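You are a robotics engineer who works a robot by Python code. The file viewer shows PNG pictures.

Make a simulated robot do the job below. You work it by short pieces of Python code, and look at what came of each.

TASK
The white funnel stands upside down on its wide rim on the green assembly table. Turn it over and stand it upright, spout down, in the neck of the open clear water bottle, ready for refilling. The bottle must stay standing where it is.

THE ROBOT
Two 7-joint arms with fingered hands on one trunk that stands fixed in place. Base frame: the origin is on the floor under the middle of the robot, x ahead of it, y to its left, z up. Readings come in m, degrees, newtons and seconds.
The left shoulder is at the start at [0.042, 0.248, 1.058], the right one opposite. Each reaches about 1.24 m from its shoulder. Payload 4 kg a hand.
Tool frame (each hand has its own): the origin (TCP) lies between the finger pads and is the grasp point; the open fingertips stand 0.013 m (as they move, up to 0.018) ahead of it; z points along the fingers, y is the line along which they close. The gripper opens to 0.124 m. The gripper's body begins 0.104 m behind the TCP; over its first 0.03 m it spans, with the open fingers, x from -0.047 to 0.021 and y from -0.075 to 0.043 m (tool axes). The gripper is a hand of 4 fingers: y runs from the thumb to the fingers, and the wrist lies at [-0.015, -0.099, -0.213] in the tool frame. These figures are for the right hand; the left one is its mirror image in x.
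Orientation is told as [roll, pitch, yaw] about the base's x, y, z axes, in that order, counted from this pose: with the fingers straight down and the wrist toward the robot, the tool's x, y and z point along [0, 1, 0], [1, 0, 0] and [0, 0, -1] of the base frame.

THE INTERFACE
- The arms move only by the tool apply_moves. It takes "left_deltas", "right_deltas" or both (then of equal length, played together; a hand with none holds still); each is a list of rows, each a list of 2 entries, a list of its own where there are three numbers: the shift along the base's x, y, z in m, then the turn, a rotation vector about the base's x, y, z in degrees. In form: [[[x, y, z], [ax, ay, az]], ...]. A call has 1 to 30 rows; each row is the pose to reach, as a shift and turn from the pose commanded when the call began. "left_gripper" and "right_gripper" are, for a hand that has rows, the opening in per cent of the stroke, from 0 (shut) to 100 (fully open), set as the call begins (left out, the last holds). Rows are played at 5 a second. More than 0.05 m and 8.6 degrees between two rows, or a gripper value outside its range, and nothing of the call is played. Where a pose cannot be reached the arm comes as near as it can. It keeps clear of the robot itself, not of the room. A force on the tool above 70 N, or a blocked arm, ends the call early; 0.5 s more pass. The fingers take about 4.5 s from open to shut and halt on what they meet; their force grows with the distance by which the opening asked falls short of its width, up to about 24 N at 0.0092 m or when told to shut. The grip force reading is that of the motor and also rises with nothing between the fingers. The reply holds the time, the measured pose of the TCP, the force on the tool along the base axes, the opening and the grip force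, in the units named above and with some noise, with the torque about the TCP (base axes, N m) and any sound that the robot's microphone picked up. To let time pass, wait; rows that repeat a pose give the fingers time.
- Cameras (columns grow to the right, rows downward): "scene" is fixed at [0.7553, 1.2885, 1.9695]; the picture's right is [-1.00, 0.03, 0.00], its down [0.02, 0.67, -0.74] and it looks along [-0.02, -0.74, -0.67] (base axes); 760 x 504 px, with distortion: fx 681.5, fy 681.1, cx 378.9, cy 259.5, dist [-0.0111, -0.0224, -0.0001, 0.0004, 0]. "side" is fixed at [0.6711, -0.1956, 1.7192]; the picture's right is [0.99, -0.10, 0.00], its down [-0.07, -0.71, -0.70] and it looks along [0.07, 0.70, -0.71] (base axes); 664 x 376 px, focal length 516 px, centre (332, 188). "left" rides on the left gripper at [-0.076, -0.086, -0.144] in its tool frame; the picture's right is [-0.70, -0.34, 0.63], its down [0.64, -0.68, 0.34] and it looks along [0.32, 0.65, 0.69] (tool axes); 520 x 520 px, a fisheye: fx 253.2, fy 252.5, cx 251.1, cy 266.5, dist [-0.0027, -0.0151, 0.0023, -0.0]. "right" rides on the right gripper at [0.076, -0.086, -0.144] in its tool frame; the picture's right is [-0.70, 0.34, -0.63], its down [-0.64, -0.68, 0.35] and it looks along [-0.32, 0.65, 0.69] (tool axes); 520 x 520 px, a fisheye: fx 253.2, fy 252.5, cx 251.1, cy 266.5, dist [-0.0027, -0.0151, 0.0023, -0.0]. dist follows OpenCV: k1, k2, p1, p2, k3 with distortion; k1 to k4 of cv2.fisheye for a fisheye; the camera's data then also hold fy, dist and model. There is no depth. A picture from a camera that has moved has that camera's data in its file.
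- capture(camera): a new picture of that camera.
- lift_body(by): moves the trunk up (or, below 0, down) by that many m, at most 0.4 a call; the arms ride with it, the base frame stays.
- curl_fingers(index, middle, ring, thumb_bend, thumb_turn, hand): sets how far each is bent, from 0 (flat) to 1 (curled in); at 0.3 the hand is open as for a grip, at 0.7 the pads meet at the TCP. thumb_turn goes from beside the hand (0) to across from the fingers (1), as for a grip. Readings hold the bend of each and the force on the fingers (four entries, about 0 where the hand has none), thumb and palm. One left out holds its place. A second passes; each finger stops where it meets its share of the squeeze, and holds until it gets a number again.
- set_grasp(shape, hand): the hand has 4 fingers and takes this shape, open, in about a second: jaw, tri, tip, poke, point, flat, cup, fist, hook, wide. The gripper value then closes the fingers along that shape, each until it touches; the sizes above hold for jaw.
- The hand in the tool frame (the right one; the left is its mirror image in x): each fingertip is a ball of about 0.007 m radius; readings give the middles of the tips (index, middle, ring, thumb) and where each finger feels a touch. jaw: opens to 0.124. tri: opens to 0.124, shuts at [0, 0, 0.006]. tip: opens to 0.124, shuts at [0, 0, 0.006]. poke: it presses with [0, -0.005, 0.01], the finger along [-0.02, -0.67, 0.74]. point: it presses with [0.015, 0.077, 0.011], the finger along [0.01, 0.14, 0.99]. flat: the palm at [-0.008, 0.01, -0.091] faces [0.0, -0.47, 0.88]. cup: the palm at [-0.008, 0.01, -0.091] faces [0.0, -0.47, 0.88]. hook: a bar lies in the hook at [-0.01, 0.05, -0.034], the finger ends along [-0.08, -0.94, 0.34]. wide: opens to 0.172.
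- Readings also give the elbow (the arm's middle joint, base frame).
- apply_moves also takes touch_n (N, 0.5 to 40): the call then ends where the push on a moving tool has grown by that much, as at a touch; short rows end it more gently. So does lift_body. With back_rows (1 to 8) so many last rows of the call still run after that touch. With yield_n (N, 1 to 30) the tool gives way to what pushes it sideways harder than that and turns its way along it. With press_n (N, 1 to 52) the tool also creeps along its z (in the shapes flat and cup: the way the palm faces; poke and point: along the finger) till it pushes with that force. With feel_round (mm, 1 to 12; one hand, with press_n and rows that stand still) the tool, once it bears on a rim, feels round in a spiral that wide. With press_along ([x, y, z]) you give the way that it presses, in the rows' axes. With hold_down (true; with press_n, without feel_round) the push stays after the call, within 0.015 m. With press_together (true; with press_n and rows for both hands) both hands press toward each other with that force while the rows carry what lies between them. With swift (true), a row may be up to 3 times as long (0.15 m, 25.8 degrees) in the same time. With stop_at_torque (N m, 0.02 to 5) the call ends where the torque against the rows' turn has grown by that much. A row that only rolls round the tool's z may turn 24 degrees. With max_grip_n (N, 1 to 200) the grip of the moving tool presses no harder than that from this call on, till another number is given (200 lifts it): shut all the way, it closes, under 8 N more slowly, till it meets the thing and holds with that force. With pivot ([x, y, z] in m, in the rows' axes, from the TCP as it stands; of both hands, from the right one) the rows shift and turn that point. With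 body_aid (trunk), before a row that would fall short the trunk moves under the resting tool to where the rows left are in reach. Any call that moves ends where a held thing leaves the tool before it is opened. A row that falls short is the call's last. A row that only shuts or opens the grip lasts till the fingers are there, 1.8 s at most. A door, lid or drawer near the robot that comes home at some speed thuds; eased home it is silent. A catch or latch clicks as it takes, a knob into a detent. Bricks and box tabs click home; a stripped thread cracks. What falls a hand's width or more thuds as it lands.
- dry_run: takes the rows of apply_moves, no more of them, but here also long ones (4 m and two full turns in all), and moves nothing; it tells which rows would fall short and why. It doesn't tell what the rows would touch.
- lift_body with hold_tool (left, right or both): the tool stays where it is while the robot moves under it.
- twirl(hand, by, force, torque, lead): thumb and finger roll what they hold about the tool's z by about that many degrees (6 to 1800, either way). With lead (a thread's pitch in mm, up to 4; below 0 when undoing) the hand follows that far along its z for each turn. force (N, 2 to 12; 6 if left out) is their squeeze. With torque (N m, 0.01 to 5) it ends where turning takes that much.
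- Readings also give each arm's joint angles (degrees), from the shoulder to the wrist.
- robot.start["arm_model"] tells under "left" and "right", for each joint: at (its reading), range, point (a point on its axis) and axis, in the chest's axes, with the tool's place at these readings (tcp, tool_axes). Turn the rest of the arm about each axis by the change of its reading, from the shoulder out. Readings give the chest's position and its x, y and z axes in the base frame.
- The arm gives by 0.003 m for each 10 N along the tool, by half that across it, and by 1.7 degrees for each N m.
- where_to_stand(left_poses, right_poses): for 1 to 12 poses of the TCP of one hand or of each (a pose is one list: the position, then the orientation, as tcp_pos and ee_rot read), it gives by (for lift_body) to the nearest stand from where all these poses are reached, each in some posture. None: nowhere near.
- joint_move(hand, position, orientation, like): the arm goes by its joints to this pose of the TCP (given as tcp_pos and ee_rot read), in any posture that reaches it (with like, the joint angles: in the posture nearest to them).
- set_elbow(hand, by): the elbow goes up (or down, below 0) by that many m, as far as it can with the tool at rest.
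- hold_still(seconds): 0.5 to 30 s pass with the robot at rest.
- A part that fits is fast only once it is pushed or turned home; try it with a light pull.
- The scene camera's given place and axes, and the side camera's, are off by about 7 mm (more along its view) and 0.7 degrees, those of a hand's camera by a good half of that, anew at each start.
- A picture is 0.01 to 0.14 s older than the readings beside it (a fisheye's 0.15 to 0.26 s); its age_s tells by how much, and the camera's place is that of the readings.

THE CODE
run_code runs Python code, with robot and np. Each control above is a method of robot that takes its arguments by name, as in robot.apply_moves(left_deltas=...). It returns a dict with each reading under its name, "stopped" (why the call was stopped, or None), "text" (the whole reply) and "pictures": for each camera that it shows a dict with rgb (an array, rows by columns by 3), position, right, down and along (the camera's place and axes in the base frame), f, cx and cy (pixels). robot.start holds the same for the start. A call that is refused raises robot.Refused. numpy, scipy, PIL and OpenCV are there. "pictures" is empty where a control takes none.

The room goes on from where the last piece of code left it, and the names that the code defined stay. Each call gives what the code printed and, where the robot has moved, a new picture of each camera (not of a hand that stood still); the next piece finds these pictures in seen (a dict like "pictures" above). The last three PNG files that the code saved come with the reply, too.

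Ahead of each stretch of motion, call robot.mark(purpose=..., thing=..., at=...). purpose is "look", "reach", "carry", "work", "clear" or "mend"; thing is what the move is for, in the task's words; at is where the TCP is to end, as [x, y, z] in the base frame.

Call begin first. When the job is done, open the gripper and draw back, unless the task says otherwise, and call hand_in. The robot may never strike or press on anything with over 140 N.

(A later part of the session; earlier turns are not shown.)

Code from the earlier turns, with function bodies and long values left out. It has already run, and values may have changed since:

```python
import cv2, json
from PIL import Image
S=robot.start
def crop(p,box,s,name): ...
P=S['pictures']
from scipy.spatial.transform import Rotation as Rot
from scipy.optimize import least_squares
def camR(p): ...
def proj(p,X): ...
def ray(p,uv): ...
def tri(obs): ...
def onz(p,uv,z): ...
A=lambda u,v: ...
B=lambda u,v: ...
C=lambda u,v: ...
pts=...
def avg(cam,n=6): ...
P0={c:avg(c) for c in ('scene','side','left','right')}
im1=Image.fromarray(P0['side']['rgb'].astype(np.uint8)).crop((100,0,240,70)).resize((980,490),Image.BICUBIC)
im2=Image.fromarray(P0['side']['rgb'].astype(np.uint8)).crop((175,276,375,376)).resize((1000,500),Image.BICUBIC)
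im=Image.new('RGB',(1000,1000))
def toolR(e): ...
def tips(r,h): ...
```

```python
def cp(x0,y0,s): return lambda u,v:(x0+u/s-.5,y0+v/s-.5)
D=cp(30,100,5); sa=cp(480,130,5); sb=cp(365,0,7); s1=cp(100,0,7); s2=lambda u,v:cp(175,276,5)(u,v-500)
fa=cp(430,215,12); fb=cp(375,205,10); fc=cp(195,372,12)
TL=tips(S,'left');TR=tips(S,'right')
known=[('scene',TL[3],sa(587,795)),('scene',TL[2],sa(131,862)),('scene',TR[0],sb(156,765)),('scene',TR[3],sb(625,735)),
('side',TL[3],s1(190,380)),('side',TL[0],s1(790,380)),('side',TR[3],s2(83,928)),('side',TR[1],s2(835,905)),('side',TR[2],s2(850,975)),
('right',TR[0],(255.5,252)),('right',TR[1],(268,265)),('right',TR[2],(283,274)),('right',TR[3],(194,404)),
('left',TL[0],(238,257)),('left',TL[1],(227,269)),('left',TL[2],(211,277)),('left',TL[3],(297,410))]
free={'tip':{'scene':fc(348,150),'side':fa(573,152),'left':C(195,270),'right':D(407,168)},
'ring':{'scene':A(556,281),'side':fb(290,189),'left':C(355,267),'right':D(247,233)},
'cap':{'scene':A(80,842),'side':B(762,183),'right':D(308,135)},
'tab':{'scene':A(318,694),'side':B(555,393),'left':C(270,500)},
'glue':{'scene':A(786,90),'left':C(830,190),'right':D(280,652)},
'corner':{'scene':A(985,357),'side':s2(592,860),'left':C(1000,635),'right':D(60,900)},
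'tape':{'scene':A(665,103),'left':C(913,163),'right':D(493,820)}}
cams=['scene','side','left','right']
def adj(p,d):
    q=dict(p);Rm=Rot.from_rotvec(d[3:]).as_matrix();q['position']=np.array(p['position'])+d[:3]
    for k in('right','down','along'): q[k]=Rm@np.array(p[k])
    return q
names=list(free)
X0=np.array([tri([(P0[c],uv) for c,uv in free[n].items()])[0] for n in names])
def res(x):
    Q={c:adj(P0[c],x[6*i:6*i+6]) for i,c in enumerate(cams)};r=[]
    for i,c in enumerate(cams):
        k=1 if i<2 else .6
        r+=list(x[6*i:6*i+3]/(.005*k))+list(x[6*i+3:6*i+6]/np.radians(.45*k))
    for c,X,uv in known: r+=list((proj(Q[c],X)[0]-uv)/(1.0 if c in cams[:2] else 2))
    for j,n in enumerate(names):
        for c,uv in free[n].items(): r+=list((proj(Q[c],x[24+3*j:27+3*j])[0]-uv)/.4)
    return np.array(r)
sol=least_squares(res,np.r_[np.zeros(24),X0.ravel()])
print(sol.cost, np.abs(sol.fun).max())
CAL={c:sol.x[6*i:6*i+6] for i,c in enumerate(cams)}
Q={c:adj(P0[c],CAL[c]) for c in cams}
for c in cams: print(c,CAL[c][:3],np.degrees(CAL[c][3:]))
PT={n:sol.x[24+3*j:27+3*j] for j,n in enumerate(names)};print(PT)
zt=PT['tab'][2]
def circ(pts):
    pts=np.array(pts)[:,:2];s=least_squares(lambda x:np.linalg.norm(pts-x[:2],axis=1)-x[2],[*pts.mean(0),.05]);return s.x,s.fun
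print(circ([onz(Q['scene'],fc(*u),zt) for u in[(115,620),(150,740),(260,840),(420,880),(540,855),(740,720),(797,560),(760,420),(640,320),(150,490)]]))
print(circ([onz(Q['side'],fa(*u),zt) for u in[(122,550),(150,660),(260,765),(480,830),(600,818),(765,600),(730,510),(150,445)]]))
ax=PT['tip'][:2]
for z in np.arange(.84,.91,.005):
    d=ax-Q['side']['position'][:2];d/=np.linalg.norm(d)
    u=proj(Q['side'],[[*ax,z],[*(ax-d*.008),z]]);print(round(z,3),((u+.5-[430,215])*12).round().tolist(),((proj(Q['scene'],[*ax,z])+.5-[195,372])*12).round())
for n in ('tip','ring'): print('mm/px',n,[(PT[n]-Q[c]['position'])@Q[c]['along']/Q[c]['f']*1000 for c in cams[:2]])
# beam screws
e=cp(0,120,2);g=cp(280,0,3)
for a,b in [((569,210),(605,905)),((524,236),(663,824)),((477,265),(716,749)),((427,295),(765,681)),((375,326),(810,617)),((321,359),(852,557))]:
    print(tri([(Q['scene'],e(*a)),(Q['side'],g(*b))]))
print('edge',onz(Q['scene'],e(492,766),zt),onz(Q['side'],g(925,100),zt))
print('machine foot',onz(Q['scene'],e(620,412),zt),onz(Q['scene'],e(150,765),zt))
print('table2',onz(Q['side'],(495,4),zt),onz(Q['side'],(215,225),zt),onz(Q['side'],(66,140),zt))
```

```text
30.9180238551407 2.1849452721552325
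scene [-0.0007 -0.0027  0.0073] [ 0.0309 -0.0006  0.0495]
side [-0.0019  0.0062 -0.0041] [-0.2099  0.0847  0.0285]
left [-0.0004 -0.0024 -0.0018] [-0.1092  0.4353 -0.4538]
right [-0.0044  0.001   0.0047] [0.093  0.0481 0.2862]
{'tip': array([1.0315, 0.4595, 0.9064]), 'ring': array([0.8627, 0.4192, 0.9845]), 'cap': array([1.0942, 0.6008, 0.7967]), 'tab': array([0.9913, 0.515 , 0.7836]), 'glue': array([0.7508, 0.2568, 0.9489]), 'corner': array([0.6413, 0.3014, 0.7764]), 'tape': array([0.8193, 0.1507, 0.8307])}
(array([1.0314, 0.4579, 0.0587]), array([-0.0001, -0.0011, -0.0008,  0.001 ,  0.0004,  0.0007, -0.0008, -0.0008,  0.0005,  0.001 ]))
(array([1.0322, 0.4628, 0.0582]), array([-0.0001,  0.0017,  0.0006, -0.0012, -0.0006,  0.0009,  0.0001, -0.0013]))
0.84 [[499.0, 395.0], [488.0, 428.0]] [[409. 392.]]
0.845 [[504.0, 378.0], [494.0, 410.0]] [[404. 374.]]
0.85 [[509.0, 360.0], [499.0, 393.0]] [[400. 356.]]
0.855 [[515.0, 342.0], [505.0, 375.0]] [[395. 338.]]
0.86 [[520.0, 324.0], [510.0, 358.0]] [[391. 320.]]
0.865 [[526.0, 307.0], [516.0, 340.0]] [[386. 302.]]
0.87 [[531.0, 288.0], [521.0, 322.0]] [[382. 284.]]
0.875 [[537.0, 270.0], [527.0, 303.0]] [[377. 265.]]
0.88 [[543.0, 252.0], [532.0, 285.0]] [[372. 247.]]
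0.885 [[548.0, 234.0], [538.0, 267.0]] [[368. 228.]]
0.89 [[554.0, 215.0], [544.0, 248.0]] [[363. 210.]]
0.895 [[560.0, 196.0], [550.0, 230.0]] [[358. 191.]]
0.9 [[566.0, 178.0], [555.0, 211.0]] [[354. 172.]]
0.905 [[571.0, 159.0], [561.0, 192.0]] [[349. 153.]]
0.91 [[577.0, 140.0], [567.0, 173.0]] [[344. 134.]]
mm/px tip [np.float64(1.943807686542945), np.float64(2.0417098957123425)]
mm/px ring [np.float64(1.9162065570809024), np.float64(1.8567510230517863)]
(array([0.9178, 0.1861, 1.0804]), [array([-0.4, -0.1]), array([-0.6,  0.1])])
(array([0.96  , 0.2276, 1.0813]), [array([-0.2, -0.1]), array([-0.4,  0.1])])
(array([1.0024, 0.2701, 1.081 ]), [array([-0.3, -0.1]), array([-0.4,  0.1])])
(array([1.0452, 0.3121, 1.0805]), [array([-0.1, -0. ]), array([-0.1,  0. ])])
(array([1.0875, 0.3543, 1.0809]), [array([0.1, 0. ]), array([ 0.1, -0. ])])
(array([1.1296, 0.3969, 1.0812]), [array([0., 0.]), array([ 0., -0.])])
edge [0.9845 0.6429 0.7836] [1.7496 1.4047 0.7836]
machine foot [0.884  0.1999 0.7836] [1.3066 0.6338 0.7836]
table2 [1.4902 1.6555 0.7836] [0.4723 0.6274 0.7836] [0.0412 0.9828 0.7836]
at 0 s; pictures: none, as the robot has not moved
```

```python
def height(p,base,top,z0=.78):
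    b=onz(p,base,z0);zs=np.arange(z0,1.4,.002);e=[np.linalg.norm(proj(p,[b[0],b[1],z])[0]-top) for z in zs];return b,zs[np.argmin(e)],min(e)
print(height(Q['side'],(208,210),(193,137)),height(Q['side'],(339,108),(341,42)))
print(tri([(Q['scene'],(553,437)),(Q['left'],(361,381))]))
AM=S['arm_model']
def fk(h,q,r=S):
    m=AM[h];Cx=np.array(r['chest axes']).T;c0=np.array(r['chest position'])
    Rm=np.eye(3);t=np.zeros(3);pts=[]
    for i in range(7):
        p=np.array(m['point'][i]);a=np.array(m['axis'][i]);a=a/np.linalg.norm(a)
        pts.append(Rm@p+t)
        Ri=Rot.from_rotvec(a*np.radians(q[i]-m['at'][i])).as_matrix()
        t=t+Rm@(p-Ri@p);Rm=Rm@Ri
    return c0+Cx@(Rm@np.array(m['tcp'])+t),Cx@Rm@np.array(m['tool_axes']).T,c0+np.array(pts)@Cx.T
print(fk('left',S['left_joint angles']))
R0=np.array([[0,1,0],[1,0,0],[0,0,-1.]]).T
def eul(Rm): return Rot.from_matrix(Rm@R0.T).as_euler('xyz',degrees=True)
def sideR(psi,up):
    z=np.array([np.cos(np.radians(psi)),np.sin(np.radians(psi)),0]);x=np.array([0,0,1. if up else -1.]);return np.array([x,np.cross(z,x),z]).T
def ik(h,p,Rm,q0,r=S,elb=None,w=.002):
    lo,hi=np.array(AM[h]['range']).T
    def f(q):
        a,b,c=fk(h,q,r);e=[*(a-p)*100,*Rot.from_matrix(b@Rm.T).as_rotvec()*30,*(q-q0)*w]
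        if elb is not None: e.append((c[3][2]-elb)*10)
        return e
    s=least_squares(f,np.clip(q0,lo+1,hi-1),bounds=(lo,hi));a,b,c=fk(h,s.x,r)
    return s.x,np.linalg.norm(a-p),c
FUN=np.array([1.0316,.4598,.866]);BOT=np.array([.8627,.4192,1.0015])
q0=np.array(S['left_joint angles'])
for psi in(-50,-60,-75):
  for elb in(None,1.1,1.17):
    q,e,c=ik('left',FUN,sideR(psi,False),q0,elb=elb);print(psi,elb,q.round(),round(e,4),c[3],c[5])
def delta(r,h,p,Rm): return [list(map(float,np.array(p)-r[h+'_tcp_pos'])),list(map(float,Rot.from_matrix(Rm@toolR(r[h+'_ee_rot']).T).as_rotvec(degrees=True)))]
Rg=sideR(-60,False)
d=robot.dry_run(left_deltas=[delta(S,'left',FUN-Rg[:,2]*.1+[0,0,.05],Rg),delta(S,'left',FUN,Rg)])
print(d)
```

```text
(array([0.4517, 0.6807, 0.78  ]), np.float64(1.0080000000000002), np.float64(3.6455607496695768)) (array([0.8143, 1.057 , 0.78  ]), np.float64(0.9980000000000002), np.float64(1.3446848137645067))
(array([0.433 , 0.622 , 0.9456]), [array([-2.4, -0.8]), array([0.2, 2.3])])
(array([0.4746, 0.5779, 1.2778]), array([[-0.0004,  1.0001,  0.0039],
       [ 1.    ,  0.0004,  0.0029],
       [ 0.0029,  0.0039, -1.0001]]), array([[ 0.0425,  0.1632,  1.0586],
       [ 0.0424,  0.2485,  1.0585],
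       [ 0.0157,  0.3937,  1.1089],
       [-0.0175,  0.7304,  1.2481],
       [ 0.1103,  0.7076,  1.3381],
       [ 0.3748,  0.5921,  1.4907],
       [ 0.408 ,  0.5923,  1.447 ]]))
-50 None [ 48.  31.  -8.  70.  75. -25.  48.] 0.0 [0.3548 0.509  0.7325] [0.8187 0.5595 0.851 ]
-50 1.1 [ 109.   48. -135.   70.  112.   32.   90.] 0.0 [0.4083 0.618  1.0961] [0.8187 0.5595 0.8511]
-50 1.17 [ 114.   44. -147.   70.  116.   38.   94.] 0.0003 [0.4262 0.5944 1.1284] [0.8185 0.5594 0.8514]
-60 None [ 52.  33. -12.  62.  99. -32.  27.] 0.0 [0.3706 0.5268 0.7643] [0.8392 0.595  0.8511]
-60 1.1 [ 67.  50. -57.  63. 164. -16.  -6.] 0.0015 [0.36   0.6243 0.8863] [0.8396 0.5956 0.855 ]
-60 1.17 [ 68.  50. -57.  63. 164. -16.  -6.] 0.002 [0.3602 0.6251 0.8883] [0.8397 0.5957 0.8563]
-75 None [ 61.  30.  -9.  46. 108. -53.  12.] 0.0 [0.4214 0.5031 0.8068] [0.8808 0.6402 0.8511]
-75 1.1 [ 73.  44. -60.  46. 164. -40.  -7.] 0.0012 [0.4057 0.5892 0.9044] [0.8817 0.6409 0.8535]
-75 1.17 [ 74.  44. -60.  46. 164. -40.  -7.] 0.0016 [0.406  0.5893 0.9053] [0.882  0.6411 0.8544]
{'stopped': None, 'text': 'left hand would fall short: row 1, 2 (row 1: joint 1, 5 at its end (1 is at the shoulder); short by 0.128 m and 19.0 degrees; another posture of the arm reaches the last pose; with body_aid the robot looks for a place from which the rows are in reach)\nleft fingertips at the last pose, as now bent (base frame): [[1.092, 0.488, 0.876], [1.092, 0.488, 0.859], [1.091, 0.493, 0.842], [0.971, 0.423, 0.868]]', 'left hand would fall short': 'row 1, 2 (row 1: joint 1, 5 at its end (1 is at the shoulder); short by 0.128 m and 19.0 degrees; another posture of the arm reaches the last pose; with body_aid the robot looks for a place from which the rows are in reach)', 'left fingertips at the last pose, as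 now bent (base frame)': [[1.092, 0.488, 0.876], [1.092, 0.488, 0.859], [1.091, 0.493, 0.842], [0.971, 0.423, 0.868]], 'pictures': {}}
at 0 s; pictures: scene, side
```

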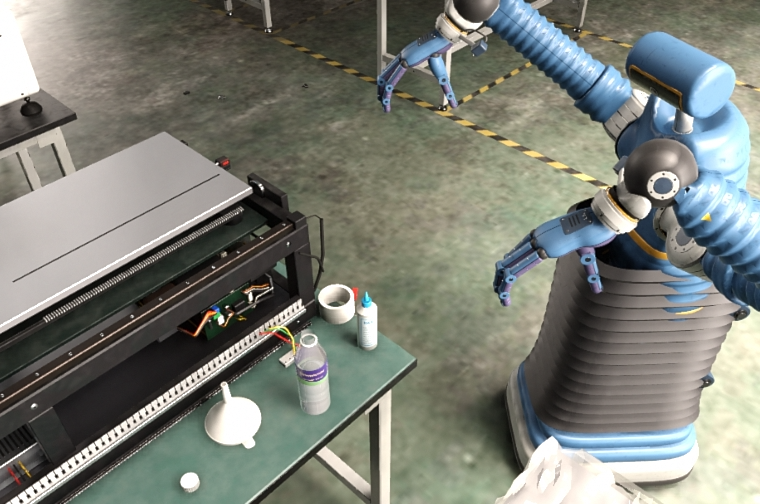

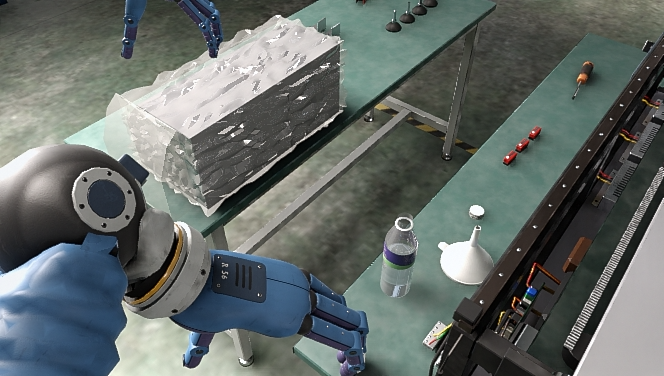

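```python
av=np.array([1,1,0])/2**.5;nv=np.array([1,-1,0])/2**.5
an=lambda X:np.array([X@av,X@nv,X[2]])
for uv in[(392,375),(222,335),(369,450),(330,505),(118,340)]:
    X=onz(Q['left'],uv,.78);print(uv,X,an(X))
for uv in[(495,4),(215,225),(66,140)]:
    X=onz(Q['side'],uv,.78);print(uv,X,an(X))
for uv in[(193,137),(115,95),(280,15),(341,42),(140,90)]:
    X=onz(Q['side'],uv,1.0);print(uv,X,an(X))
crop(P0['left'],(180,300,440,520),4,'a.png')
crop(P0['side'],(50,0,370,260),3,'b.png')
print(robot.where_to_stand(left_poses=[[*FUN,*eul(Rg)]])['text'])
```

```text
(392, 375) [0.4203 0.589  0.78  ] [ 0.7137 -0.1193  0.78  ]
(222, 335) [0.8302 1.0082 0.78  ] [ 1.2999 -0.1259  0.78  ]
(369, 450) [0.2794 0.7272 0.78  ] [ 0.7117 -0.3166  0.78  ]
(330, 505) [0.1613 0.8931 0.78  ] [ 0.7455 -0.5175  0.78  ]
(118, 340) [1.3099 1.8851 0.78  ] [ 2.2592 -0.4067  0.78  ]
(495, 4) [1.4933 1.6625 0.78  ] [ 2.2315 -0.1196  0.78  ]
(215, 225) [0.4715 0.6305 0.78  ] [ 0.7793 -0.1125  0.78  ]
(66, 140) [0.0388 0.9872 0.78  ] [ 0.7255 -0.6707  0.78  ]
(193, 137) [0.4565 0.693  1.    ] [ 0.8128 -0.1673  1.    ]
(115, 95) [0.2597 0.8678 1.    ] [ 0.7972 -0.4299  1.    ]
(280, 15) [0.6589 1.2235 1.    ] [ 1.3311 -0.3992  1.    ]
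(341, 42) [0.8176 1.0548 1.    ] [ 1.324  -0.1677  1.    ]
(140, 90) [0.3152 0.8825 1.    ] [ 0.8469 -0.4011  1.    ]
by: -0.2
at 0 s; pictures: scene, side, a.png, b.png
```

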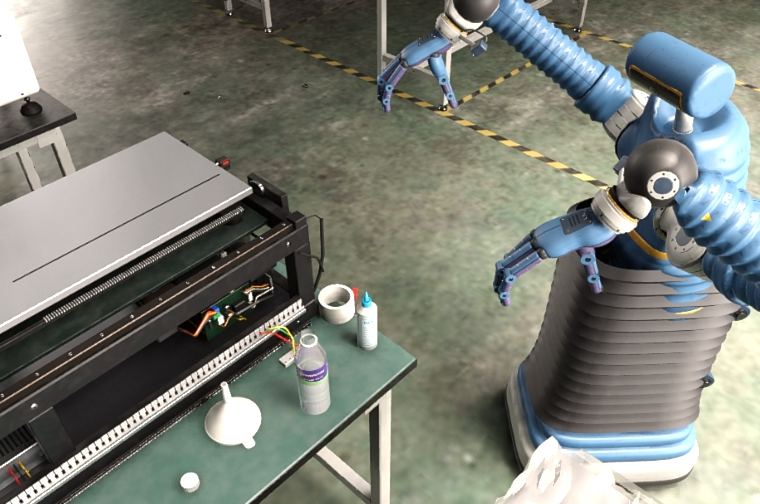

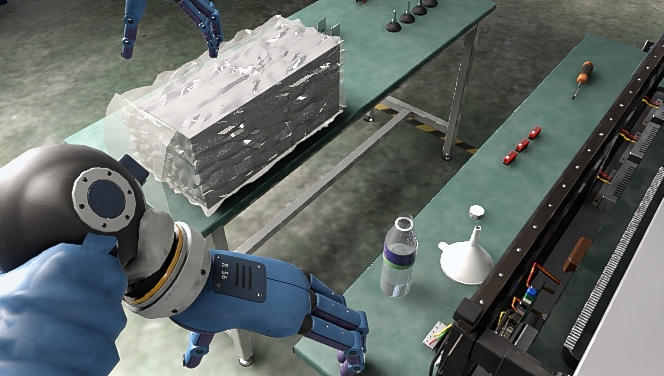

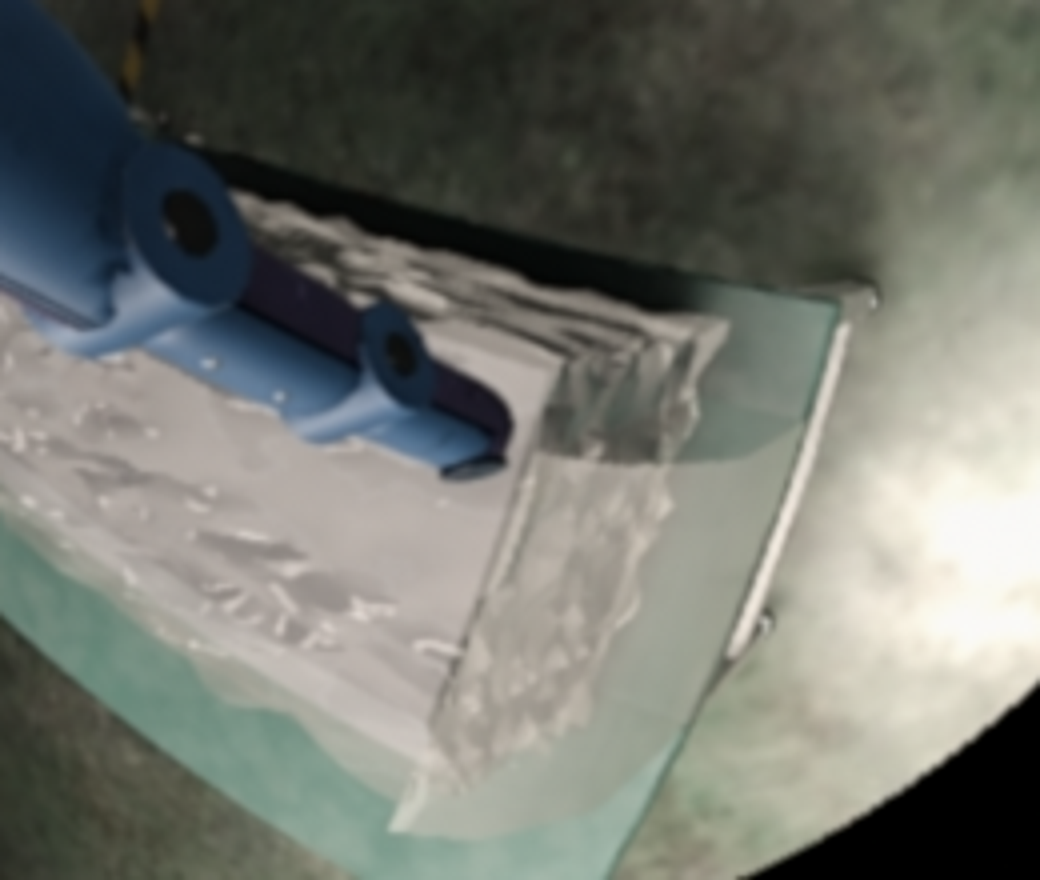

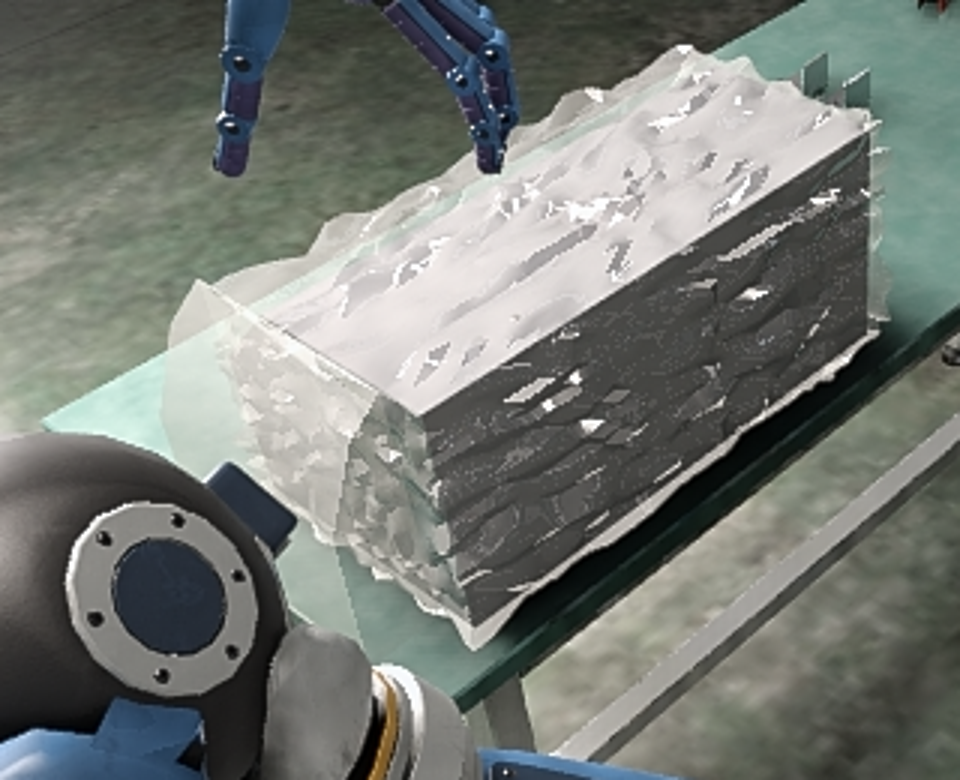

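```python
def dbox(X,lo,hi):
    Y=np.stack([X@av,X@nv,X[:,2]],1);return np.linalg.norm(np.maximum(np.maximum(np.array(lo)-Y,Y-np.array(hi)),0),axis=1)
def dcyl(X,c,r,z1):
    return np.hypot(np.maximum(np.linalg.norm(X[:,:2]-np.array(c[:2]),axis=1)-r,0),np.maximum(X[:,2]-z1,0))
OB={'t1':lambda X:dbox(X,[.665,.24,.72],[2.3,1,.783]),'t2':lambda X:dbox(X,[.712,-.67,.72],[2.3,-.115,.783]),
'box':lambda X:dbox(X,[.79,-.43,.78],[1.34,-.15,1.01]),'flap':lambda X:dbox(X,[.70,-.45,.78],[.8,-.19,1.02]),
'mach':lambda X:dbox(X,[.72,.485,.78],[2.2,1,1.11]),'bottle':lambda X:np.minimum(dcyl(X,BOT,.033,.965),dcyl(X,BOT,.017,1.002)),'glue':lambda X:dcyl(X,PT['glue'],.023,.95)}
def armpts(h,q,r=S):
    p,Rm,c=fk(h,q,r);X=[];rad=[]
    for a,b,r0,r1 in[(c[1],c[3],.065,.065),(c[3],c[5],.06,.048)]:
        for t in np.linspace(0,1,14): X.append(a+(b-a)*t);rad.append(r0+(r1-r0)*t)
    sg=-1 if h=='left' else 1
    for v,rr in[([.076,-.086,-.15],.022),([-.015,-.06,-.16],.037),([-.012,-.02,-.12],.036),([-.012,.02,-.08],.035)]:
        X.append(p+Rm@(np.array(v)*[sg,1,1]));rad.append(rr)
    return np.array(X),np.array(rad)
def clear(h,q,r=S):
    X,rad=armpts(h,q,r);return {k:round(float((f(X)-rad).min()),3) for k,f in OB.items()}
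def ik3(h,p,Rm,q0,j3,r=S):
    lo,hi=np.array(AM[h]['range']).T
    def f(q):
        a,b,c=fk(h,q,r);return [*(a-p)*100,*Rot.from_matrix(b@Rm.T).as_rotvec()*30,(q[2]-j3)*.02]
    s=least_squares(f,np.clip(q0,lo+1,hi-1),bounds=(lo,hi));a,b,c=fk(h,s.x,r)
    return s.x,np.linalg.norm(a-p),c
for psi in(-55,-65,-75):
  for j3 in(40,20,0,-20,-40):
    q,e,c=ik3('left',FUN,sideR(psi,False),np.array([50,30,0,60,90,-30,30.]),j3);print(psi,q.round(),round(e,4),c[3].round(2),clear('left',q))
```

```text
-55 [ 58.   2.  40.  66.  50. -59.  20.] 0.0 [0.45 0.29 0.74] {'t1': 0.031, 't2': 0.194, 'box': 0.242, 'flap': 0.267, 'mach': 0.121, 'bottle': 0.06, 'glue': 0.132}
-55 [ 52.  14.  20.  66.  65. -47.  29.] 0.0 [0.41 0.38 0.71] {'t1': 0.031, 't2': 0.121, 'box': 0.183, 'flap': 0.19, 'mach': 0.121, 'bottle': 0.06, 'glue': 0.182}
-55 [ 50.  26.  -0.  66.  80. -34.  35.] 0.0 [0.37 0.48 0.73] {'t1': 0.031, 't2': 0.036, 'box': 0.11, 'flap': 0.095, 'mach': 0.121, 'bottle': 0.06, 'glue': 0.222}
-55 [ 52.  38. -20.  66.  98. -22.  36.] 0.0 [0.35 0.56 0.77] {'t1': 0.031, 't2': -0.032, 'box': 0.047, 'flap': 0.009, 'mach': 0.121, 'bottle': 0.06, 'glue': 0.244}
-55 [ 58.  46. -40.  66. 126. -12.  22.] 0.0 [0.35 0.61 0.83] {'t1': 0.031, 't2': -0.006, 'box': 0.008, 'flap': -0.038, 'mach': 0.121, 'bottle': 0.06, 'glue': 0.252}
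-65 [ 62.   7.  40.  58.  56. -67.  15.] 0.0 [0.47 0.33 0.77] {'t1': 0.031, 't2': 0.175, 'box': 0.223, 'flap': 0.247, 'mach': 0.114, 'bottle': 0.078, 'glue': 0.148}
-65 [ 56.  16.  20.  58.  74. -56.  20.] 0.0 [0.43 0.4  0.75] {'t1': 0.031, 't2': 0.107, 'box': 0.167, 'flap': 0.172, 'mach': 0.114, 'bottle': 0.088, 'glue': 0.197}
-65 [ 54.  27.  -0.  58.  93. -45.  22.] 0.0 [0.4  0.48 0.76] {'t1': 0.031, 't2': 0.034, 'box': 0.103, 'flap': 0.088, 'mach': 0.114, 'bottle': 0.088, 'glue': 0.238}
-65 [ 56.  36. -20.  58. 115. -34.  18.] 0.0 [0.38 0.55 0.79] {'t1': 0.031, 't2': -0.022, 'box': 0.049, 'flap': 0.019, 'mach': 0.114, 'bottle': 0.088, 'glue': 0.263}
-65 [ 62.  44. -40.  58. 140. -27.   7.] 0.0 [0.37 0.59 0.84] {'t1': 0.031, 't2': 0.003, 'box': 0.012, 'flap': -0.026, 'mach': 0.114, 'bottle': 0.088, 'glue': 0.276}
-75 [ 67.  11.  40.  46.  60. -75.   9.] 0.0 [0.48 0.37 0.81] {'t1': 0.031, 't2': 0.158, 'box': 0.206, 'flap': 0.219, 'mach': 0.105, 'bottle': 0.088, 'glue': 0.164}
-75 [ 62.  18.  20.  46.  79. -66.  12.] 0.0 [0.45 0.42 0.79] {'t1': 0.031, 't2': 0.1, 'box': 0.159, 'flap': 0.162, 'mach': 0.105, 'bottle': 0.105, 'glue': 0.204}
-75 [ 61.  26.  -0.  46.  99. -57.  13.] 0.0 [0.43 0.48 0.8 ] {'t1': 0.031, 't2': 0.041, 'box': 0.108, 'flap': 0.099, 'mach': 0.105, 'bottle': 0.115, 'glue': 0.241}
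-75 [ 62.  34. -20.  46. 121. -49.   9.] 0.0 [0.41 0.53 0.82] {'t1': 0.031, 't2': 0.004, 'box': 0.064, 'flap': 0.047, 'mach': 0.105, 'bottle': 0.115, 'glue': 0.267}
-75 [ 67.  40. -40.  46. 142. -43.   2.] 0.0 [0.41 0.57 0.86] {'t1': 0.031, 't2': 0.017, 'box': 0.032, 'flap': 0.012, 'mach': 0.105, 'bottle': 0.115, 'glue': 0.283}
at 0 s; pictures: none, as the robot has not moved
```

```python
Rg=sideR(-60,False)
PRE=FUN-Rg[:,2]*.10+[0,0,.05]
qpre,e,c=ik3('left',PRE,Rg,np.array([50,30,0,60,90,-30,30.]),25);print(PRE,qpre,e)
q0=np.array(S['left_joint angles']);p0=np.array(S['left_tcp_pos'])
for t in np.linspace(0,1,16):
    q=q0+(qpre-q0)*t;p,Rm,c=fk('left',q);u=(PRE-p0)/np.linalg.norm(PRE-p0)
    print(round(t,2),p.round(2),round(np.linalg.norm(np.cross(p-p0,u)),3),c[3].round(2),clear('left',q))
```

```text
[0.9816 0.5464 0.916 ] [ 53.8747  19.5091  25.      66.3097  69.4105 -59.4398  28.3297] 1.2572813765171246e-13
0.0 [0.47 0.58 1.28] 0.005 [-0.02  0.73  1.25] {'t1': 0.595, 't2': 0.439, 'box': 0.32, 'flap': 0.245, 'mach': 0.571, 'bottle': 0.492, 'glue': 0.534}
0.07 [0.5  0.6  1.28] 0.026 [0.   0.75 1.2 ] {'t1': 0.595, 't2': 0.391, 'box': 0.27, 'flap': 0.194, 'mach': 0.579, 'bottle': 0.492, 'glue': 0.545}
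0.13 [0.52 0.62 1.28] 0.053 [0.03 0.76 1.15] {'t1': 0.595, 't2': 0.337, 'box': 0.222, 'flap': 0.142, 'mach': 0.586, 'bottle': 0.49, 'glue': 0.555}
0.2 [0.55 0.65 1.27] 0.079 [0.05 0.77 1.11] {'t1': 0.594, 't2': 0.285, 'box': 0.175, 'flap': 0.092, 'mach': 0.59, 'bottle': 0.487, 'glue': 0.563}
0.27 [0.58 0.67 1.26] 0.103 [0.08 0.77 1.06] {'t1': 0.588, 't2': 0.234, 'box': 0.129, 'flap': 0.047, 'mach': 0.59, 'bottle': 0.48, 'glue': 0.567}
0.33 [0.61 0.69 1.25] 0.124 [0.11 0.76 1.02] {'t1': 0.577, 't2': 0.186, 'box': 0.088, 'flap': 0.007, 'mach': 0.586, 'bottle': 0.471, 'glue': 0.569}
0.4 [0.64 0.71 1.23] 0.143 [0.14 0.75 0.97] {'t1': 0.56, 't2': 0.141, 'box': 0.049, 'flap': -0.031, 'mach': 0.576, 'bottle': 0.458, 'glue': 0.566}
0.47 [0.67 0.72 1.2 ] 0.157 [0.18 0.74 0.93] {'t1': 0.538, 't2': 0.099, 'box': 0.01, 'flap': -0.057, 'mach': 0.561, 'bottle': 0.44, 'glue': 0.56}
0.53 [0.7  0.73 1.17] 0.166 [0.21 0.71 0.89] {'t1': 0.504, 't2': 0.061, 'box': -0.028, 'flap': -0.058, 'mach': 0.539, 'bottle': 0.419, 'glue': 0.549}
0.6 [0.74 0.73 1.14] 0.169 [0.24 0.69 0.86] {'t1': 0.459, 't2': 0.03, 'box': -0.05, 'flap': -0.058, 'mach': 0.512, 'bottle': 0.393, 'glue': 0.534}
0.67 [0.78 0.72 1.11] 0.164 [0.27 0.66 0.83] {'t1': 0.407, 't2': 0.007, 'box': -0.055, 'flap': -0.058, 'mach': 0.48, 'bottle': 0.362, 'glue': 0.513}
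0.73 [0.82 0.71 1.07] 0.151 [0.3  0.62 0.8 ] {'t1': 0.348, 't2': -0.008, 'box': -0.055, 'flap': -0.058, 'mach': 0.443, 'bottle': 0.325, 'glue': 0.472}
0.8 [0.86 0.68 1.03] 0.129 [0.33 0.58 0.78] {'t1': 0.283, 't2': -0.021, 'box': -0.052, 'flap': -0.03, 'mach': 0.397, 'bottle': 0.284, 'glue': 0.425}
0.87 [0.9  0.65 0.99] 0.097 [0.36 0.53 0.76] {'t1': 0.214, 't2': -0.038, 'box': -0.0, 'flap': 0.021, 'mach': 0.344, 'bottle': 0.242, 'glue': 0.373}
0.93 [0.94 0.6  0.95] 0.054 [0.39 0.49 0.75] {'t1': 0.144, 't2': 0.005, 'box': 0.055, 'flap': 0.074, 'mach': 0.282, 'bottle': 0.201, 'glue': 0.317}
1.0 [0.98 0.55 0.92] 0.0 [0.41 0.44 0.74] {'t1': 0.086, 't2': 0.06, 'box': 0.113, 'flap': 0.13, 'mach': 0.214, 'bottle': 0.156, 'glue': 0.259}
at 0 s; pictures: none, as the robot has not moved
```

```python
def pathclear(h,qa,qb,r=S,n=14):
    m={}
    for t in np.linspace(0,1,n):
        for k,v in clear(h,qa+(qb-qa)*t,r).items(): m[k]=min(m.get(k,9),v)
    return m
def lifted(dz):
    r=dict(S);r['chest position']=np.array(S['chest position'])+[0,0,dz];return r
for dz in(0,.12,.2):
  r=lifted(dz)
  for p in([.98,.546,.916],[.96,.56,1.02],[.92,.54,1.1],[.85,.5,1.15]):
    for j3 in(20,45):
        q,e,c=ik3('left',np.array(p),Rg,np.array([50,30,0,60,90,-30,30.]),j3,r)
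        m=pathclear('left',q0,q,r);print(dz,p,q.round(),round(e,3),c[3].round(2),{k:m[k] for k in('t2','box','flap','bottle')})
for dz in(.12,.2):
  for j3 in(40,20,0,-20,-40,-60):
    r=lifted(dz);q,e,c=ik3('left',FUN,Rg,np.array([50,30,0,60,90,-30,30.]),j3,r);print(dz,q.round(),round(e,4),c[3].round(2),clear('left',q,r))
```

```text
0 [0.98, 0.546, 0.916] [ 52.  23.  20.  67.  74. -56.  30.] 0.0 [0.39 0.46 0.74] {'t2': -0.033, 'box': -0.055, 'flap': -0.058, 'bottle': 0.155}
0 [0.98, 0.546, 0.916] [ 62.   8.  45.  67.  51. -72.  21.] 0.0 [0.46 0.35 0.77] {'t2': -0.018, 'box': -0.055, 'flap': -0.058, 'bottle': 0.152}
0 [0.96, 0.56, 1.02] [ 56.  25.  20.  72.  69. -61.  40.] 0.0 [0.41 0.48 0.77] {'t2': -0.015, 'box': -0.055, 'flap': -0.058, 'bottle': 0.169}
0 [0.96, 0.56, 1.02] [ 67.   9.  45.  72.  46. -78.  28.] 0.0 [0.49 0.36 0.81] {'t2': -0.008, 'box': -0.055, 'flap': -0.058, 'bottle': 0.164}
0 [0.92, 0.54, 1.1] [ 57.  25.  20.  81.  64. -65.  50.] 0.0 [0.41 0.48 0.78] {'t2': -0.01, 'box': -0.054, 'flap': -0.058, 'bottle': 0.17}
0 [0.92, 0.54, 1.1] [ 70.   7.  45.  81.  41. -85.  35.] 0.0 [0.5  0.33 0.83] {'t2': -0.003, 'box': -0.049, 'flap': -0.058, 'bottle': 0.169}
0 [0.85, 0.5, 1.15] [ 54.  26.  20.  95.  62. -69.  62.] 0.0 [0.39 0.49 0.76] {'t2': -0.005, 'box': -0.034, 'flap': -0.057, 'bottle': 0.165}
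0 [0.85, 0.5, 1.15] [ 70.   2.  45.  95.  38. -93.  42.] 0.0 [0.51 0.3  0.83] {'t2': -0.007, 'box': -0.03, 'flap': -0.058, 'bottle': 0.165}
0.12 [0.98, 0.546, 0.916] [ 48.  22.  20.  59.  83. -53.  17.] 0.0 [0.37 0.45 0.83] {'t2': 0.033, 'box': -0.055, 'flap': -0.058, 'bottle': 0.155}
0.12 [0.98, 0.546, 0.916] [ 56.  10.  45.  59.  59. -67.  11.] 0.0 [0.43 0.36 0.85] {'t2': 0.06, 'box': -0.055, 'flap': -0.058, 'bottle': 0.155}
0.12 [0.96, 0.56, 1.02] [ 49.  24.  20.  68.  77. -56.  29.] 0.0 [0.37 0.47 0.84] {'t2': 0.052, 'box': -0.052, 'flap': -0.058, 'bottle': 0.169}
0.12 [0.96, 0.56, 1.02] [ 59.   9.  45.  68.  54. -73.  21.] 0.0 [0.45 0.36 0.87] {'t2': 0.069, 'box': -0.055, 'flap': -0.058, 'bottle': 0.169}
0.12 [0.92, 0.54, 1.1] [ 48.  25.  20.  80.  71. -59.  42.] 0.0 [0.36 0.48 0.84] {'t2': 0.056, 'box': -0.036, 'flap': -0.057, 'bottle': 0.17}
0.12 [0.92, 0.54, 1.1] [ 60.   7.  45.  80.  49. -79.  30.] 0.0 [0.46 0.33 0.88] {'t2': 0.068, 'box': -0.026, 'flap': -0.058, 'bottle': 0.17}
0.12 [0.85, 0.5, 1.15] [ 43.  26.  20.  95.  68. -61.  55.] 0.0 [0.33 0.49 0.82] {'t2': 0.059, 'box': -0.015, 'flap': -0.056, 'bottle': 0.165}
0.12 [0.85, 0.5, 1.15] [ 59.   2.  45.  95.  46. -86.  38.] 0.0 [0.45 0.3  0.86] {'t2': 0.064, 'box': 0.01, 'flap': -0.049, 'bottle': 0.165}
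0.2 [0.98, 0.546, 0.916] [ 47.  21.  20.  51.  90. -52.   5.] 0.0 [0.37 0.45 0.9 ] {'t2': 0.093, 'box': -0.038, 'flap': -0.058, 'bottle': 0.155}
0.2 [0.98, 0.546, 0.916] [ 54.  11.  45.  51.  65. -65.   2.] 0.0 [0.42 0.37 0.92] {'t2': 0.119, 'box': -0.037, 'flap': -0.051, 'bottle': 0.155}
0.2 [0.96, 0.56, 1.02] [ 46.  23.  20.  64.  83. -53.  21.] 0.0 [0.36 0.47 0.9 ] {'t2': 0.101, 'box': -0.043, 'flap': -0.057, 'bottle': 0.169}
0.2 [0.96, 0.56, 1.02] [ 55.  10.  45.  64.  59. -70.  14.] 0.0 [0.43 0.36 0.93] {'t2': 0.125, 'box': -0.015, 'flap': -0.041, 'bottle': 0.169}
0.2 [0.92, 0.54, 1.1] [ 43.  24.  20.  78.  76. -55.  35.] 0.0 [0.34 0.47 0.89] {'t2': 0.103, 'box': -0.016, 'flap': -0.043, 'bottle': 0.17}
0.2 [0.92, 0.54, 1.1] [ 55.   7.  45.  78.  54. -75.  25.] 0.0 [0.43 0.34 0.92] {'t2': 0.125, 'box': 0.008, 'flap': -0.044, 'bottle': 0.17}
0.2 [0.85, 0.5, 1.15] [ 37.  26.  20.  94.  72. -56.  49.] 0.0 [0.29 0.48 0.86] {'t2': 0.106, 'box': 0.015, 'flap': -0.042, 'bottle': 0.165}
0.2 [0.85, 0.5, 1.15] [ 52.   2.  45.  94.  51. -82.  34.] 0.0 [0.41 0.29 0.9 ] {'t2': 0.114, 'box': 0.034, 'flap': -0.027, 'bottle': 0.165}
0.12 [ 56.   6.  40.  53.  63. -58.   5.] 0.0 [0.44 0.33 0.85] {'t1': 0.031, 't2': 0.174, 'box': 0.216, 'flap': 0.236, 'mach': 0.118, 'bottle': 0.074, 'glue': 0.156}
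0.12 [ 51.  15.  20.  53.  81. -48.   9.] 0.0 [0.4  0.39 0.83] {'t1': 0.031, 't2': 0.116, 'box': 0.169, 'flap': 0.173, 'mach': 0.118, 'bottle': 0.074, 'glue': 0.194}
0.12 [ 49.  24.  -0.  53. 101. -38.   9.] 0.0 [0.38 0.46 0.84] {'t1': 0.031, 't2': 0.062, 'box': 0.117, 'flap': 0.102, 'mach': 0.118, 'bottle': 0.074, 'glue': 0.225}
0.12 [ 51.  33. -20.  53. 126. -29.   2.] 0.0 [0.36 0.52 0.87] {'t1': 0.031, 't2': 0.043, 'box': 0.07, 'flap': 0.041, 'mach': 0.118, 'bottle': 0.074, 'glue': 0.247}
0.12 [ 56.  40. -40.  53. 157. -24. -14.] 0.0 [0.36 0.57 0.92] {'t1': 0.031, 't2': 0.068, 'box': 0.037, 'flap': -0.002, 'mach': 0.118, 'bottle': 0.074, 'glue': 0.258}
0.12 [ 58.  41. -45.  53. 164. -23. -18.] 0.0001 [0.36 0.57 0.93] {'t1': 0.031, 't2': 0.076, 'box': 0.031, 'flap': -0.009, 'mach': 0.118, 'bottle': 0.074, 'glue': 0.26}
0.2 [ 55.   9.  40.  42.  71. -56.  -6.] 0.0 [0.43 0.35 0.93] {'t1': 0.031, 't2': 0.185, 'box': 0.203, 'flap': 0.218, 'mach': 0.118, 'bottle': 0.074, 'glue': 0.167}
0.2 [ 52.  15.  20.  42.  90. -48.  -4.] 0.0 [0.4  0.4  0.91] {'t1': 0.031, 't2': 0.144, 'box': 0.167, 'flap': 0.171, 'mach': 0.118, 'bottle': 0.074, 'glue': 0.195}
0.2 [ 50.  23.  -0.  42. 112. -40.  -7.] 0.0 [0.39 0.45 0.92] {'t1': 0.031, 't2': 0.116, 'box': 0.129, 'flap': 0.118, 'mach': 0.118, 'bottle': 0.074, 'glue': 0.219}
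0.2 [ 52.  30. -20.  42. 137. -33. -14.] 0.0 [0.38 0.49 0.94] {'t1': 0.031, 't2': 0.109, 'box': 0.093, 'flap': 0.071, 'mach': 0.118, 'bottle': 0.074, 'glue': 0.237}
0.2 [ 55.  35. -39.  42. 164. -30. -25.] 0.0 [0.38 0.53 0.98] {'t1': 0.031, 't2': 0.123, 'box': 0.067, 'flap': 0.037, 'mach': 0.118, 'bottle': 0.074, 'glue': 0.248}
0.2 [ 55.  35. -40.  42. 164. -30. -25.] 0.0001 [0.38 0.53 0.98] {'t1': 0.031, 't2': 0.123, 'box': 0.067, 'flap': 0.037, 'mach': 0.118, 'bottle': 0.074, 'glue': 0.248}
at 0 s; pictures: none, as the robot has not moved
```

```python
def cart(h,q,pb,Rb,r=S,n=10):
    pa,Ra,_=fk(h,q,r);rv=Rot.from_matrix(Rb@Ra.T).as_rotvec();out=[]
    for t in np.linspace(0,1,n+1)[1:]:
        q,e,c=ik(h,pa+(pb-pa)*t,Rot.from_rotvec(rv*t).as_matrix()@Ra,q,r);out.append((q,e,c))
    return out
for p in([.8,.42,1.22],[.85,.42,1.27],[.85,.48,1.3],[.75,.42,1.2],[.75,.46,1.27],[.9,.45,1.3]):
  for psi in(-60,-40):
    for j3 in(25,40):
        q,e,c=ik3('left',np.array(p),sideR(psi,False),np.array([70,20,30,80,50,-70,40.]),j3)
        m=pathclear('left',q0,q,n=12);o=cart('left',q,PRE,Rg,n=4)
        print(p,psi,q.round(),c[3].round(2),{k:m[k] for k in('t2','box','flap')},'->',o[-1][0].round(),o[-1][2][3].round(2))
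```

```text
[0.8, 0.42, 1.22] -60 [ 62.  13.  25. 106.  48. -85.  67.] [0.46 0.38 0.78] {'t2': -0.009, 'box': -0.003, 'flap': -0.057} -> [ 57.  15.  33.  66.  62. -65.  25.] [0.43 0.4  0.75]
[0.8, 0.42, 1.22] -60 [ 72.  -3.  40. 106.  33. -98.  51.] [0.52 0.25 0.85] {'t2': -0.004, 'box': 0.005, 'flap': -0.057} -> [ 65.   6.  51.  66.  46. -75.  18.] [0.48 0.33 0.79]
[0.8, 0.42, 1.22] -40 [ 61.   5.  25. 115.  21. -83.  69.] [0.47 0.31 0.77] {'t2': -0.006, 'box': 0.019, 'flap': -0.056} -> [ 58.  12.  37.  66.  58. -68.  24.] [0.44 0.38 0.75]
[0.8, 0.42, 1.22] -40 [ 72. -12.  40. 115.  11. -89.  49.] [0.51 0.16 0.85] {'t2': -0.008, 'box': 0.023, 'flap': -0.056} -> [ 67.   4.  55.  66.  42. -77.  15.] [0.49 0.32 0.8 ]
[0.85, 0.42, 1.27] -60 [ 70.  11.  25.  98.  42. -85.  63.] [0.5  0.36 0.84] {'t2': 0.001, 'box': -0.009, 'flap': -0.058} -> [ 58.  13.  37.  66.  59. -67.  24.] [0.44 0.38 0.75]
[0.85, 0.42, 1.27] -60 [ 79.  -3.  40.  98.  28. -95.  49.] [0.54 0.25 0.91] {'t2': 0.012, 'box': -0.009, 'flap': -0.058} -> [ 66.   5.  54.  66.  44. -77.  16.] [0.49 0.32 0.8 ]
[0.85, 0.42, 1.27] -40 [ 69.   3.  25. 107.  17. -82.  66.] [0.51 0.29 0.83] {'t2': -0.004, 'box': 0.006, 'flap': -0.057} -> [ 60.  11.  40.  66.  56. -69.  23.] [0.45 0.37 0.76]
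[0.85, 0.42, 1.27] -40 [ 78. -12.  40. 107.   7. -86.  48.] [0.53 0.16 0.9 ] {'t2': 0.002, 'box': 0.011, 'flap': -0.058} -> [ 68.   4.  57.  66.  40. -78.  14.] [0.5  0.31 0.81]
[0.85, 0.48, 1.3] -60 [ 74.  17.  25.  91.  47. -85.  62.] [0.5  0.41 0.88] {'t2': 0.021, 'box': -0.017, 'flap': -0.059} -> [ 58.  13.  35.  66.  60. -66.  25.] [0.44 0.39 0.75]
[0.85, 0.48, 1.3] -60 [ 82.   4.  40.  91.  31. -96.  49.] [0.55 0.31 0.93] {'t2': 0.036, 'box': -0.011, 'flap': -0.059} -> [ 65.   5.  52.  66.  45. -76.  17.] [0.48 0.33 0.79]
[0.85, 0.48, 1.3] -40 [ 72.  10.  25. 102.  22. -82.  67.] [0.51 0.35 0.86] {'t2': 0.004, 'box': 0.003, 'flap': -0.058} -> [ 59.  12.  38.  66.  57. -68.  23.] [0.45 0.38 0.76]
[0.85, 0.48, 1.3] -40 [ 81.  -5.  40. 102.  10. -87.  50.] [0.55 0.23 0.93] {'t2': 0.017, 'box': 0.001, 'flap': -0.058} -> [ 67.   4.  56.  66.  42. -78.  15.] [0.49 0.31 0.8 ]
[0.75, 0.42, 1.2] -60 [ 56.  17.  25. 113.  52. -84.  71.] [0.42 0.42 0.74] {'t2': -0.005, 'box': 0.014, 'flap': -0.056} -> [ 56.  16.  30.  66.  65. -63.  27.] [0.42 0.41 0.74]
[0.75, 0.42, 1.2] -60 [  67.   -2.   40.  113.   37. -101.   54.] [0.5  0.26 0.81] {'t2': -0.008, 'box': 0.017, 'flap': -0.056} -> [ 64.   7.  49.  66.  48. -74.  18.] [0.48 0.34 0.78]
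[0.75, 0.42, 1.2] -40 [ 56.   8.  25. 122.  25. -85.  73.] [0.44 0.33 0.73] {'t2': -0.003, 'box': 0.036, 'flap': -0.05} -> [ 57.  14.  35.  66.  60. -66.  25.] [0.44 0.39 0.75]
[0.75, 0.42, 1.2] -40 [ 68. -11.  40. 122.  14. -93.  50.] [0.5  0.17 0.82] {'t2': -0.007, 'box': 0.036, 'flap': -0.054} -> [ 66.   5.  54.  66.  43. -77.  16.] [0.49 0.32 0.8 ]
[0.75, 0.46, 1.27] -60 [ 64.  21.  25. 107.  53. -88.  72.] [0.45 0.45 0.81] {'t2': -0.007, 'box': 0.008, 'flap': -0.057} -> [ 56.  16.  31.  66.  64. -63.  26.] [0.43 0.41 0.74]
[0.75, 0.46, 1.27] -60 [  75.    3.   40.  107.   36. -104.   56.] [0.53 0.3  0.88] {'t2': 0.008, 'box': 0.013, 'flap': -0.057} -> [ 64.   6.  50.  66.  47. -75.  18.] [0.48 0.33 0.79]
[0.75, 0.46, 1.27] -40 [ 64.  13.  25. 117.  27. -89.  74.] [0.47 0.38 0.8 ] {'t2': -0.008, 'box': 0.029, 'flap': -0.056} -> [ 58.  13.  36.  66.  60. -67.  25.] [0.44 0.39 0.75]
[0.75, 0.46, 1.27] -40 [ 76.  -6.  40. 117.  13. -97.  52.] [0.53 0.22 0.88] {'t2': -0.0, 'box': 0.027, 'flap': -0.056} -> [ 67.   4.  56.  66.  42. -78.  15.] [0.49 0.32 0.8 ]
[0.9, 0.45, 1.3] -60 [ 76.  12.  25.  86.  42. -83.  59.] [0.52 0.37 0.89] {'t2': 0.024, 'box': -0.022, 'flap': -0.059} -> [ 59.  12.  38.  66.  58. -68.  24.] [0.44 0.38 0.75]
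[0.9, 0.45, 1.3] -60 [ 84.   1.  40.  86.  28. -91.  46.] [0.55 0.28 0.95] {'t2': 0.035, 'box': -0.021, 'flap': -0.059} -> [ 66.   5.  54.  66.  44. -77.  16.] [0.49 0.32 0.8 ]
[0.9, 0.45, 1.3] -40 [ 74.   5.  25.  97.  18. -78.  65.] [0.53 0.31 0.87] {'t2': 0.007, 'box': -0.01, 'flap': -0.058} -> [ 60.  11.  40.  66.  56. -69.  23.] [0.45 0.37 0.76]
[0.9, 0.45, 1.3] -40 [ 82.  -8.  40.  97.   7. -81.  48.] [0.55 0.2  0.94] {'t2': 0.016, 'box': -0.007, 'flap': -0.059} -> [ 68.   4.  57.  66.  41. -78.  15.] [0.49 0.31 0.81]
at 0 s; pictures: none, as the robot has not moved
```

```python
def rod(a,th):
    K=np.array([[0,-a[2],a[1]],[a[2],0,-a[0]],[-a[1],a[0],0]])
    return np.eye(3)+np.sin(th)[:,None,None]*K+(1-np.cos(th))[:,None,None]*(K@K)
def fkN(h,qs,r=S):
    m=AM[h];Cx=np.array(r['chest axes']).T;c0=np.array(r['chest position']);N=len(qs)
    Rm=np.tile(np.eye(3),(N,1,1));t=np.zeros((N,3));pts=[]
    for i in range(7):
        p=np.array(m['point'][i]);a=np.array(m['axis'][i]);a=a/np.linalg.norm(a)
        pts.append(Rm@p+t);Ri=rod(a,np.radians(qs[:,i]-m['at'][i]))
        t=t+np.einsum('nij,nj->ni',Rm,p-Ri@p);Rm=Rm@Ri
    return c0+(Rm@np.array(m['tcp'])+t)@Cx.T,Cx@Rm@np.array(m['tool_axes']).T,c0+np.stack(pts,1)@Cx.T
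def clearN(h,qs,r=S):
    p,Rm,c=fkN(h,qs,r);X=[];rad=[]
    for a,b,r0,r1 in[(c[:,1],c[:,3],.065,.065),(c[:,3],c[:,5],.06,.048)]:
        for t in np.linspace(0,1,14): X.append(a+(b-a)*t);rad.append(r0+(r1-r0)*t)
    sg=-1 if h=='left' else 1
    for v,rr in[([.076,-.086,-.15],.022),([-.015,-.06,-.16],.037),([-.012,-.02,-.12],.036),([-.012,.02,-.08],.035)]:
        X.append(p+Rm@(np.array(v)*[sg,1,1]));rad.append(rr)
    X=np.stack(X,1);rad=np.array(rad)
    return {k:(f(X.reshape(-1,3)).reshape(len(qs),-1)-rad).min(1) for k,f in OB.items()},p,Rm,c
from scipy.optimize import minimize
def legs(qs,n=20): return np.vstack([np.linspace(a,b,n) for a,b in zip(qs[:-1],qs[1:])])
def stats(h,qs,r=S):
    cl,p,Rm,c=clearN(h,qs,r);L=np.linalg.norm(np.diff(p,axis=0),axis=1).sum()
    ang=np.degrees((Rot.from_matrix(Rm[1:])*Rot.from_matrix(Rm[:-1]).inv()).magnitude().sum())
    return cl,L,ang,p,c
for dz in(0,.2):
    r=lifted(dz);qe,_,_=ik3('left',PRE,Rg,qpre,30,r)
    def cost(v):
        cl,L,ang,p,c=stats('left',legs([q0,v,qe]),r)
        return L+ang/400+(np.linalg.norm(v-q0)+np.linalg.norm(v-qe))/500+sum(300*(np.maximum((.03 if k=='flap' else .05)-x,0)**2).sum() for k,x in cl.items())
    for v0 in([110,40,10,80,80,-70,25],[40,20,20,120,60,-70,40]):
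        s=minimize(cost,np.array(v0,float),method='L-BFGS-B',bounds=[(a+8,b-8) for a,b in AM['left']['range']],options={'eps':1e-3})
        cl,L,ang,p,c=stats('left',legs([q0,s.x,qe]),r)
        print(dz,s.x.round(),round(L,2),round(ang),p[19].round(2),c[19,3].round(2),{k:round(x.min(),3) for k,x in cl.items()})
```

```text
0 [ 135.   63.  -63.   82.   94. -103.   40.] 1.24 125 [0.59 0.52 1.47] [0.25 0.7  1.23] {'t1': np.float64(0.086), 't2': np.float64(0.075), 'box': np.float64(0.044), 'flap': np.float64(0.025), 'mach': np.float64(0.176), 'bottle': np.float64(0.146), 'glue': np.float64(0.24)}
0 [ 26.  17.  23. 136.  57. -72.  40.] 0.89 109 [0.62 0.31 1.  ] [0.21 0.41 0.59] {'t1': np.float64(0.086), 't2': np.float64(0.04), 'box': np.float64(0.064), 'flap': np.float64(-0.022), 'mach': np.float64(0.214), 'bottle': np.float64(0.071), 'glue': np.float64(0.152)}
0.2 [  71.   42.   13.   86.   72. -104.   20.] 0.93 107 [0.73 0.58 1.41] [0.4  0.6  1.11] {'t1': np.float64(0.086), 't2': np.float64(0.114), 'box': np.float64(0.057), 'flap': np.float64(0.028), 'mach': np.float64(0.214), 'bottle': np.float64(0.156), 'glue': np.float64(0.257)}
0.2 [ 21.  19.  30. 130.  52. -69.  39.] 0.85 108 [0.65 0.43 1.14] [0.18 0.43 0.79] {'t1': np.float64(0.086), 't2': np.float64(0.088), 'box': np.float64(0.048), 'flap': np.float64(0.026), 'mach': np.float64(0.214), 'bottle': np.float64(0.148), 'glue': np.float64(0.257)}
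at 0 s; pictures: none, as the robot has not moved
```

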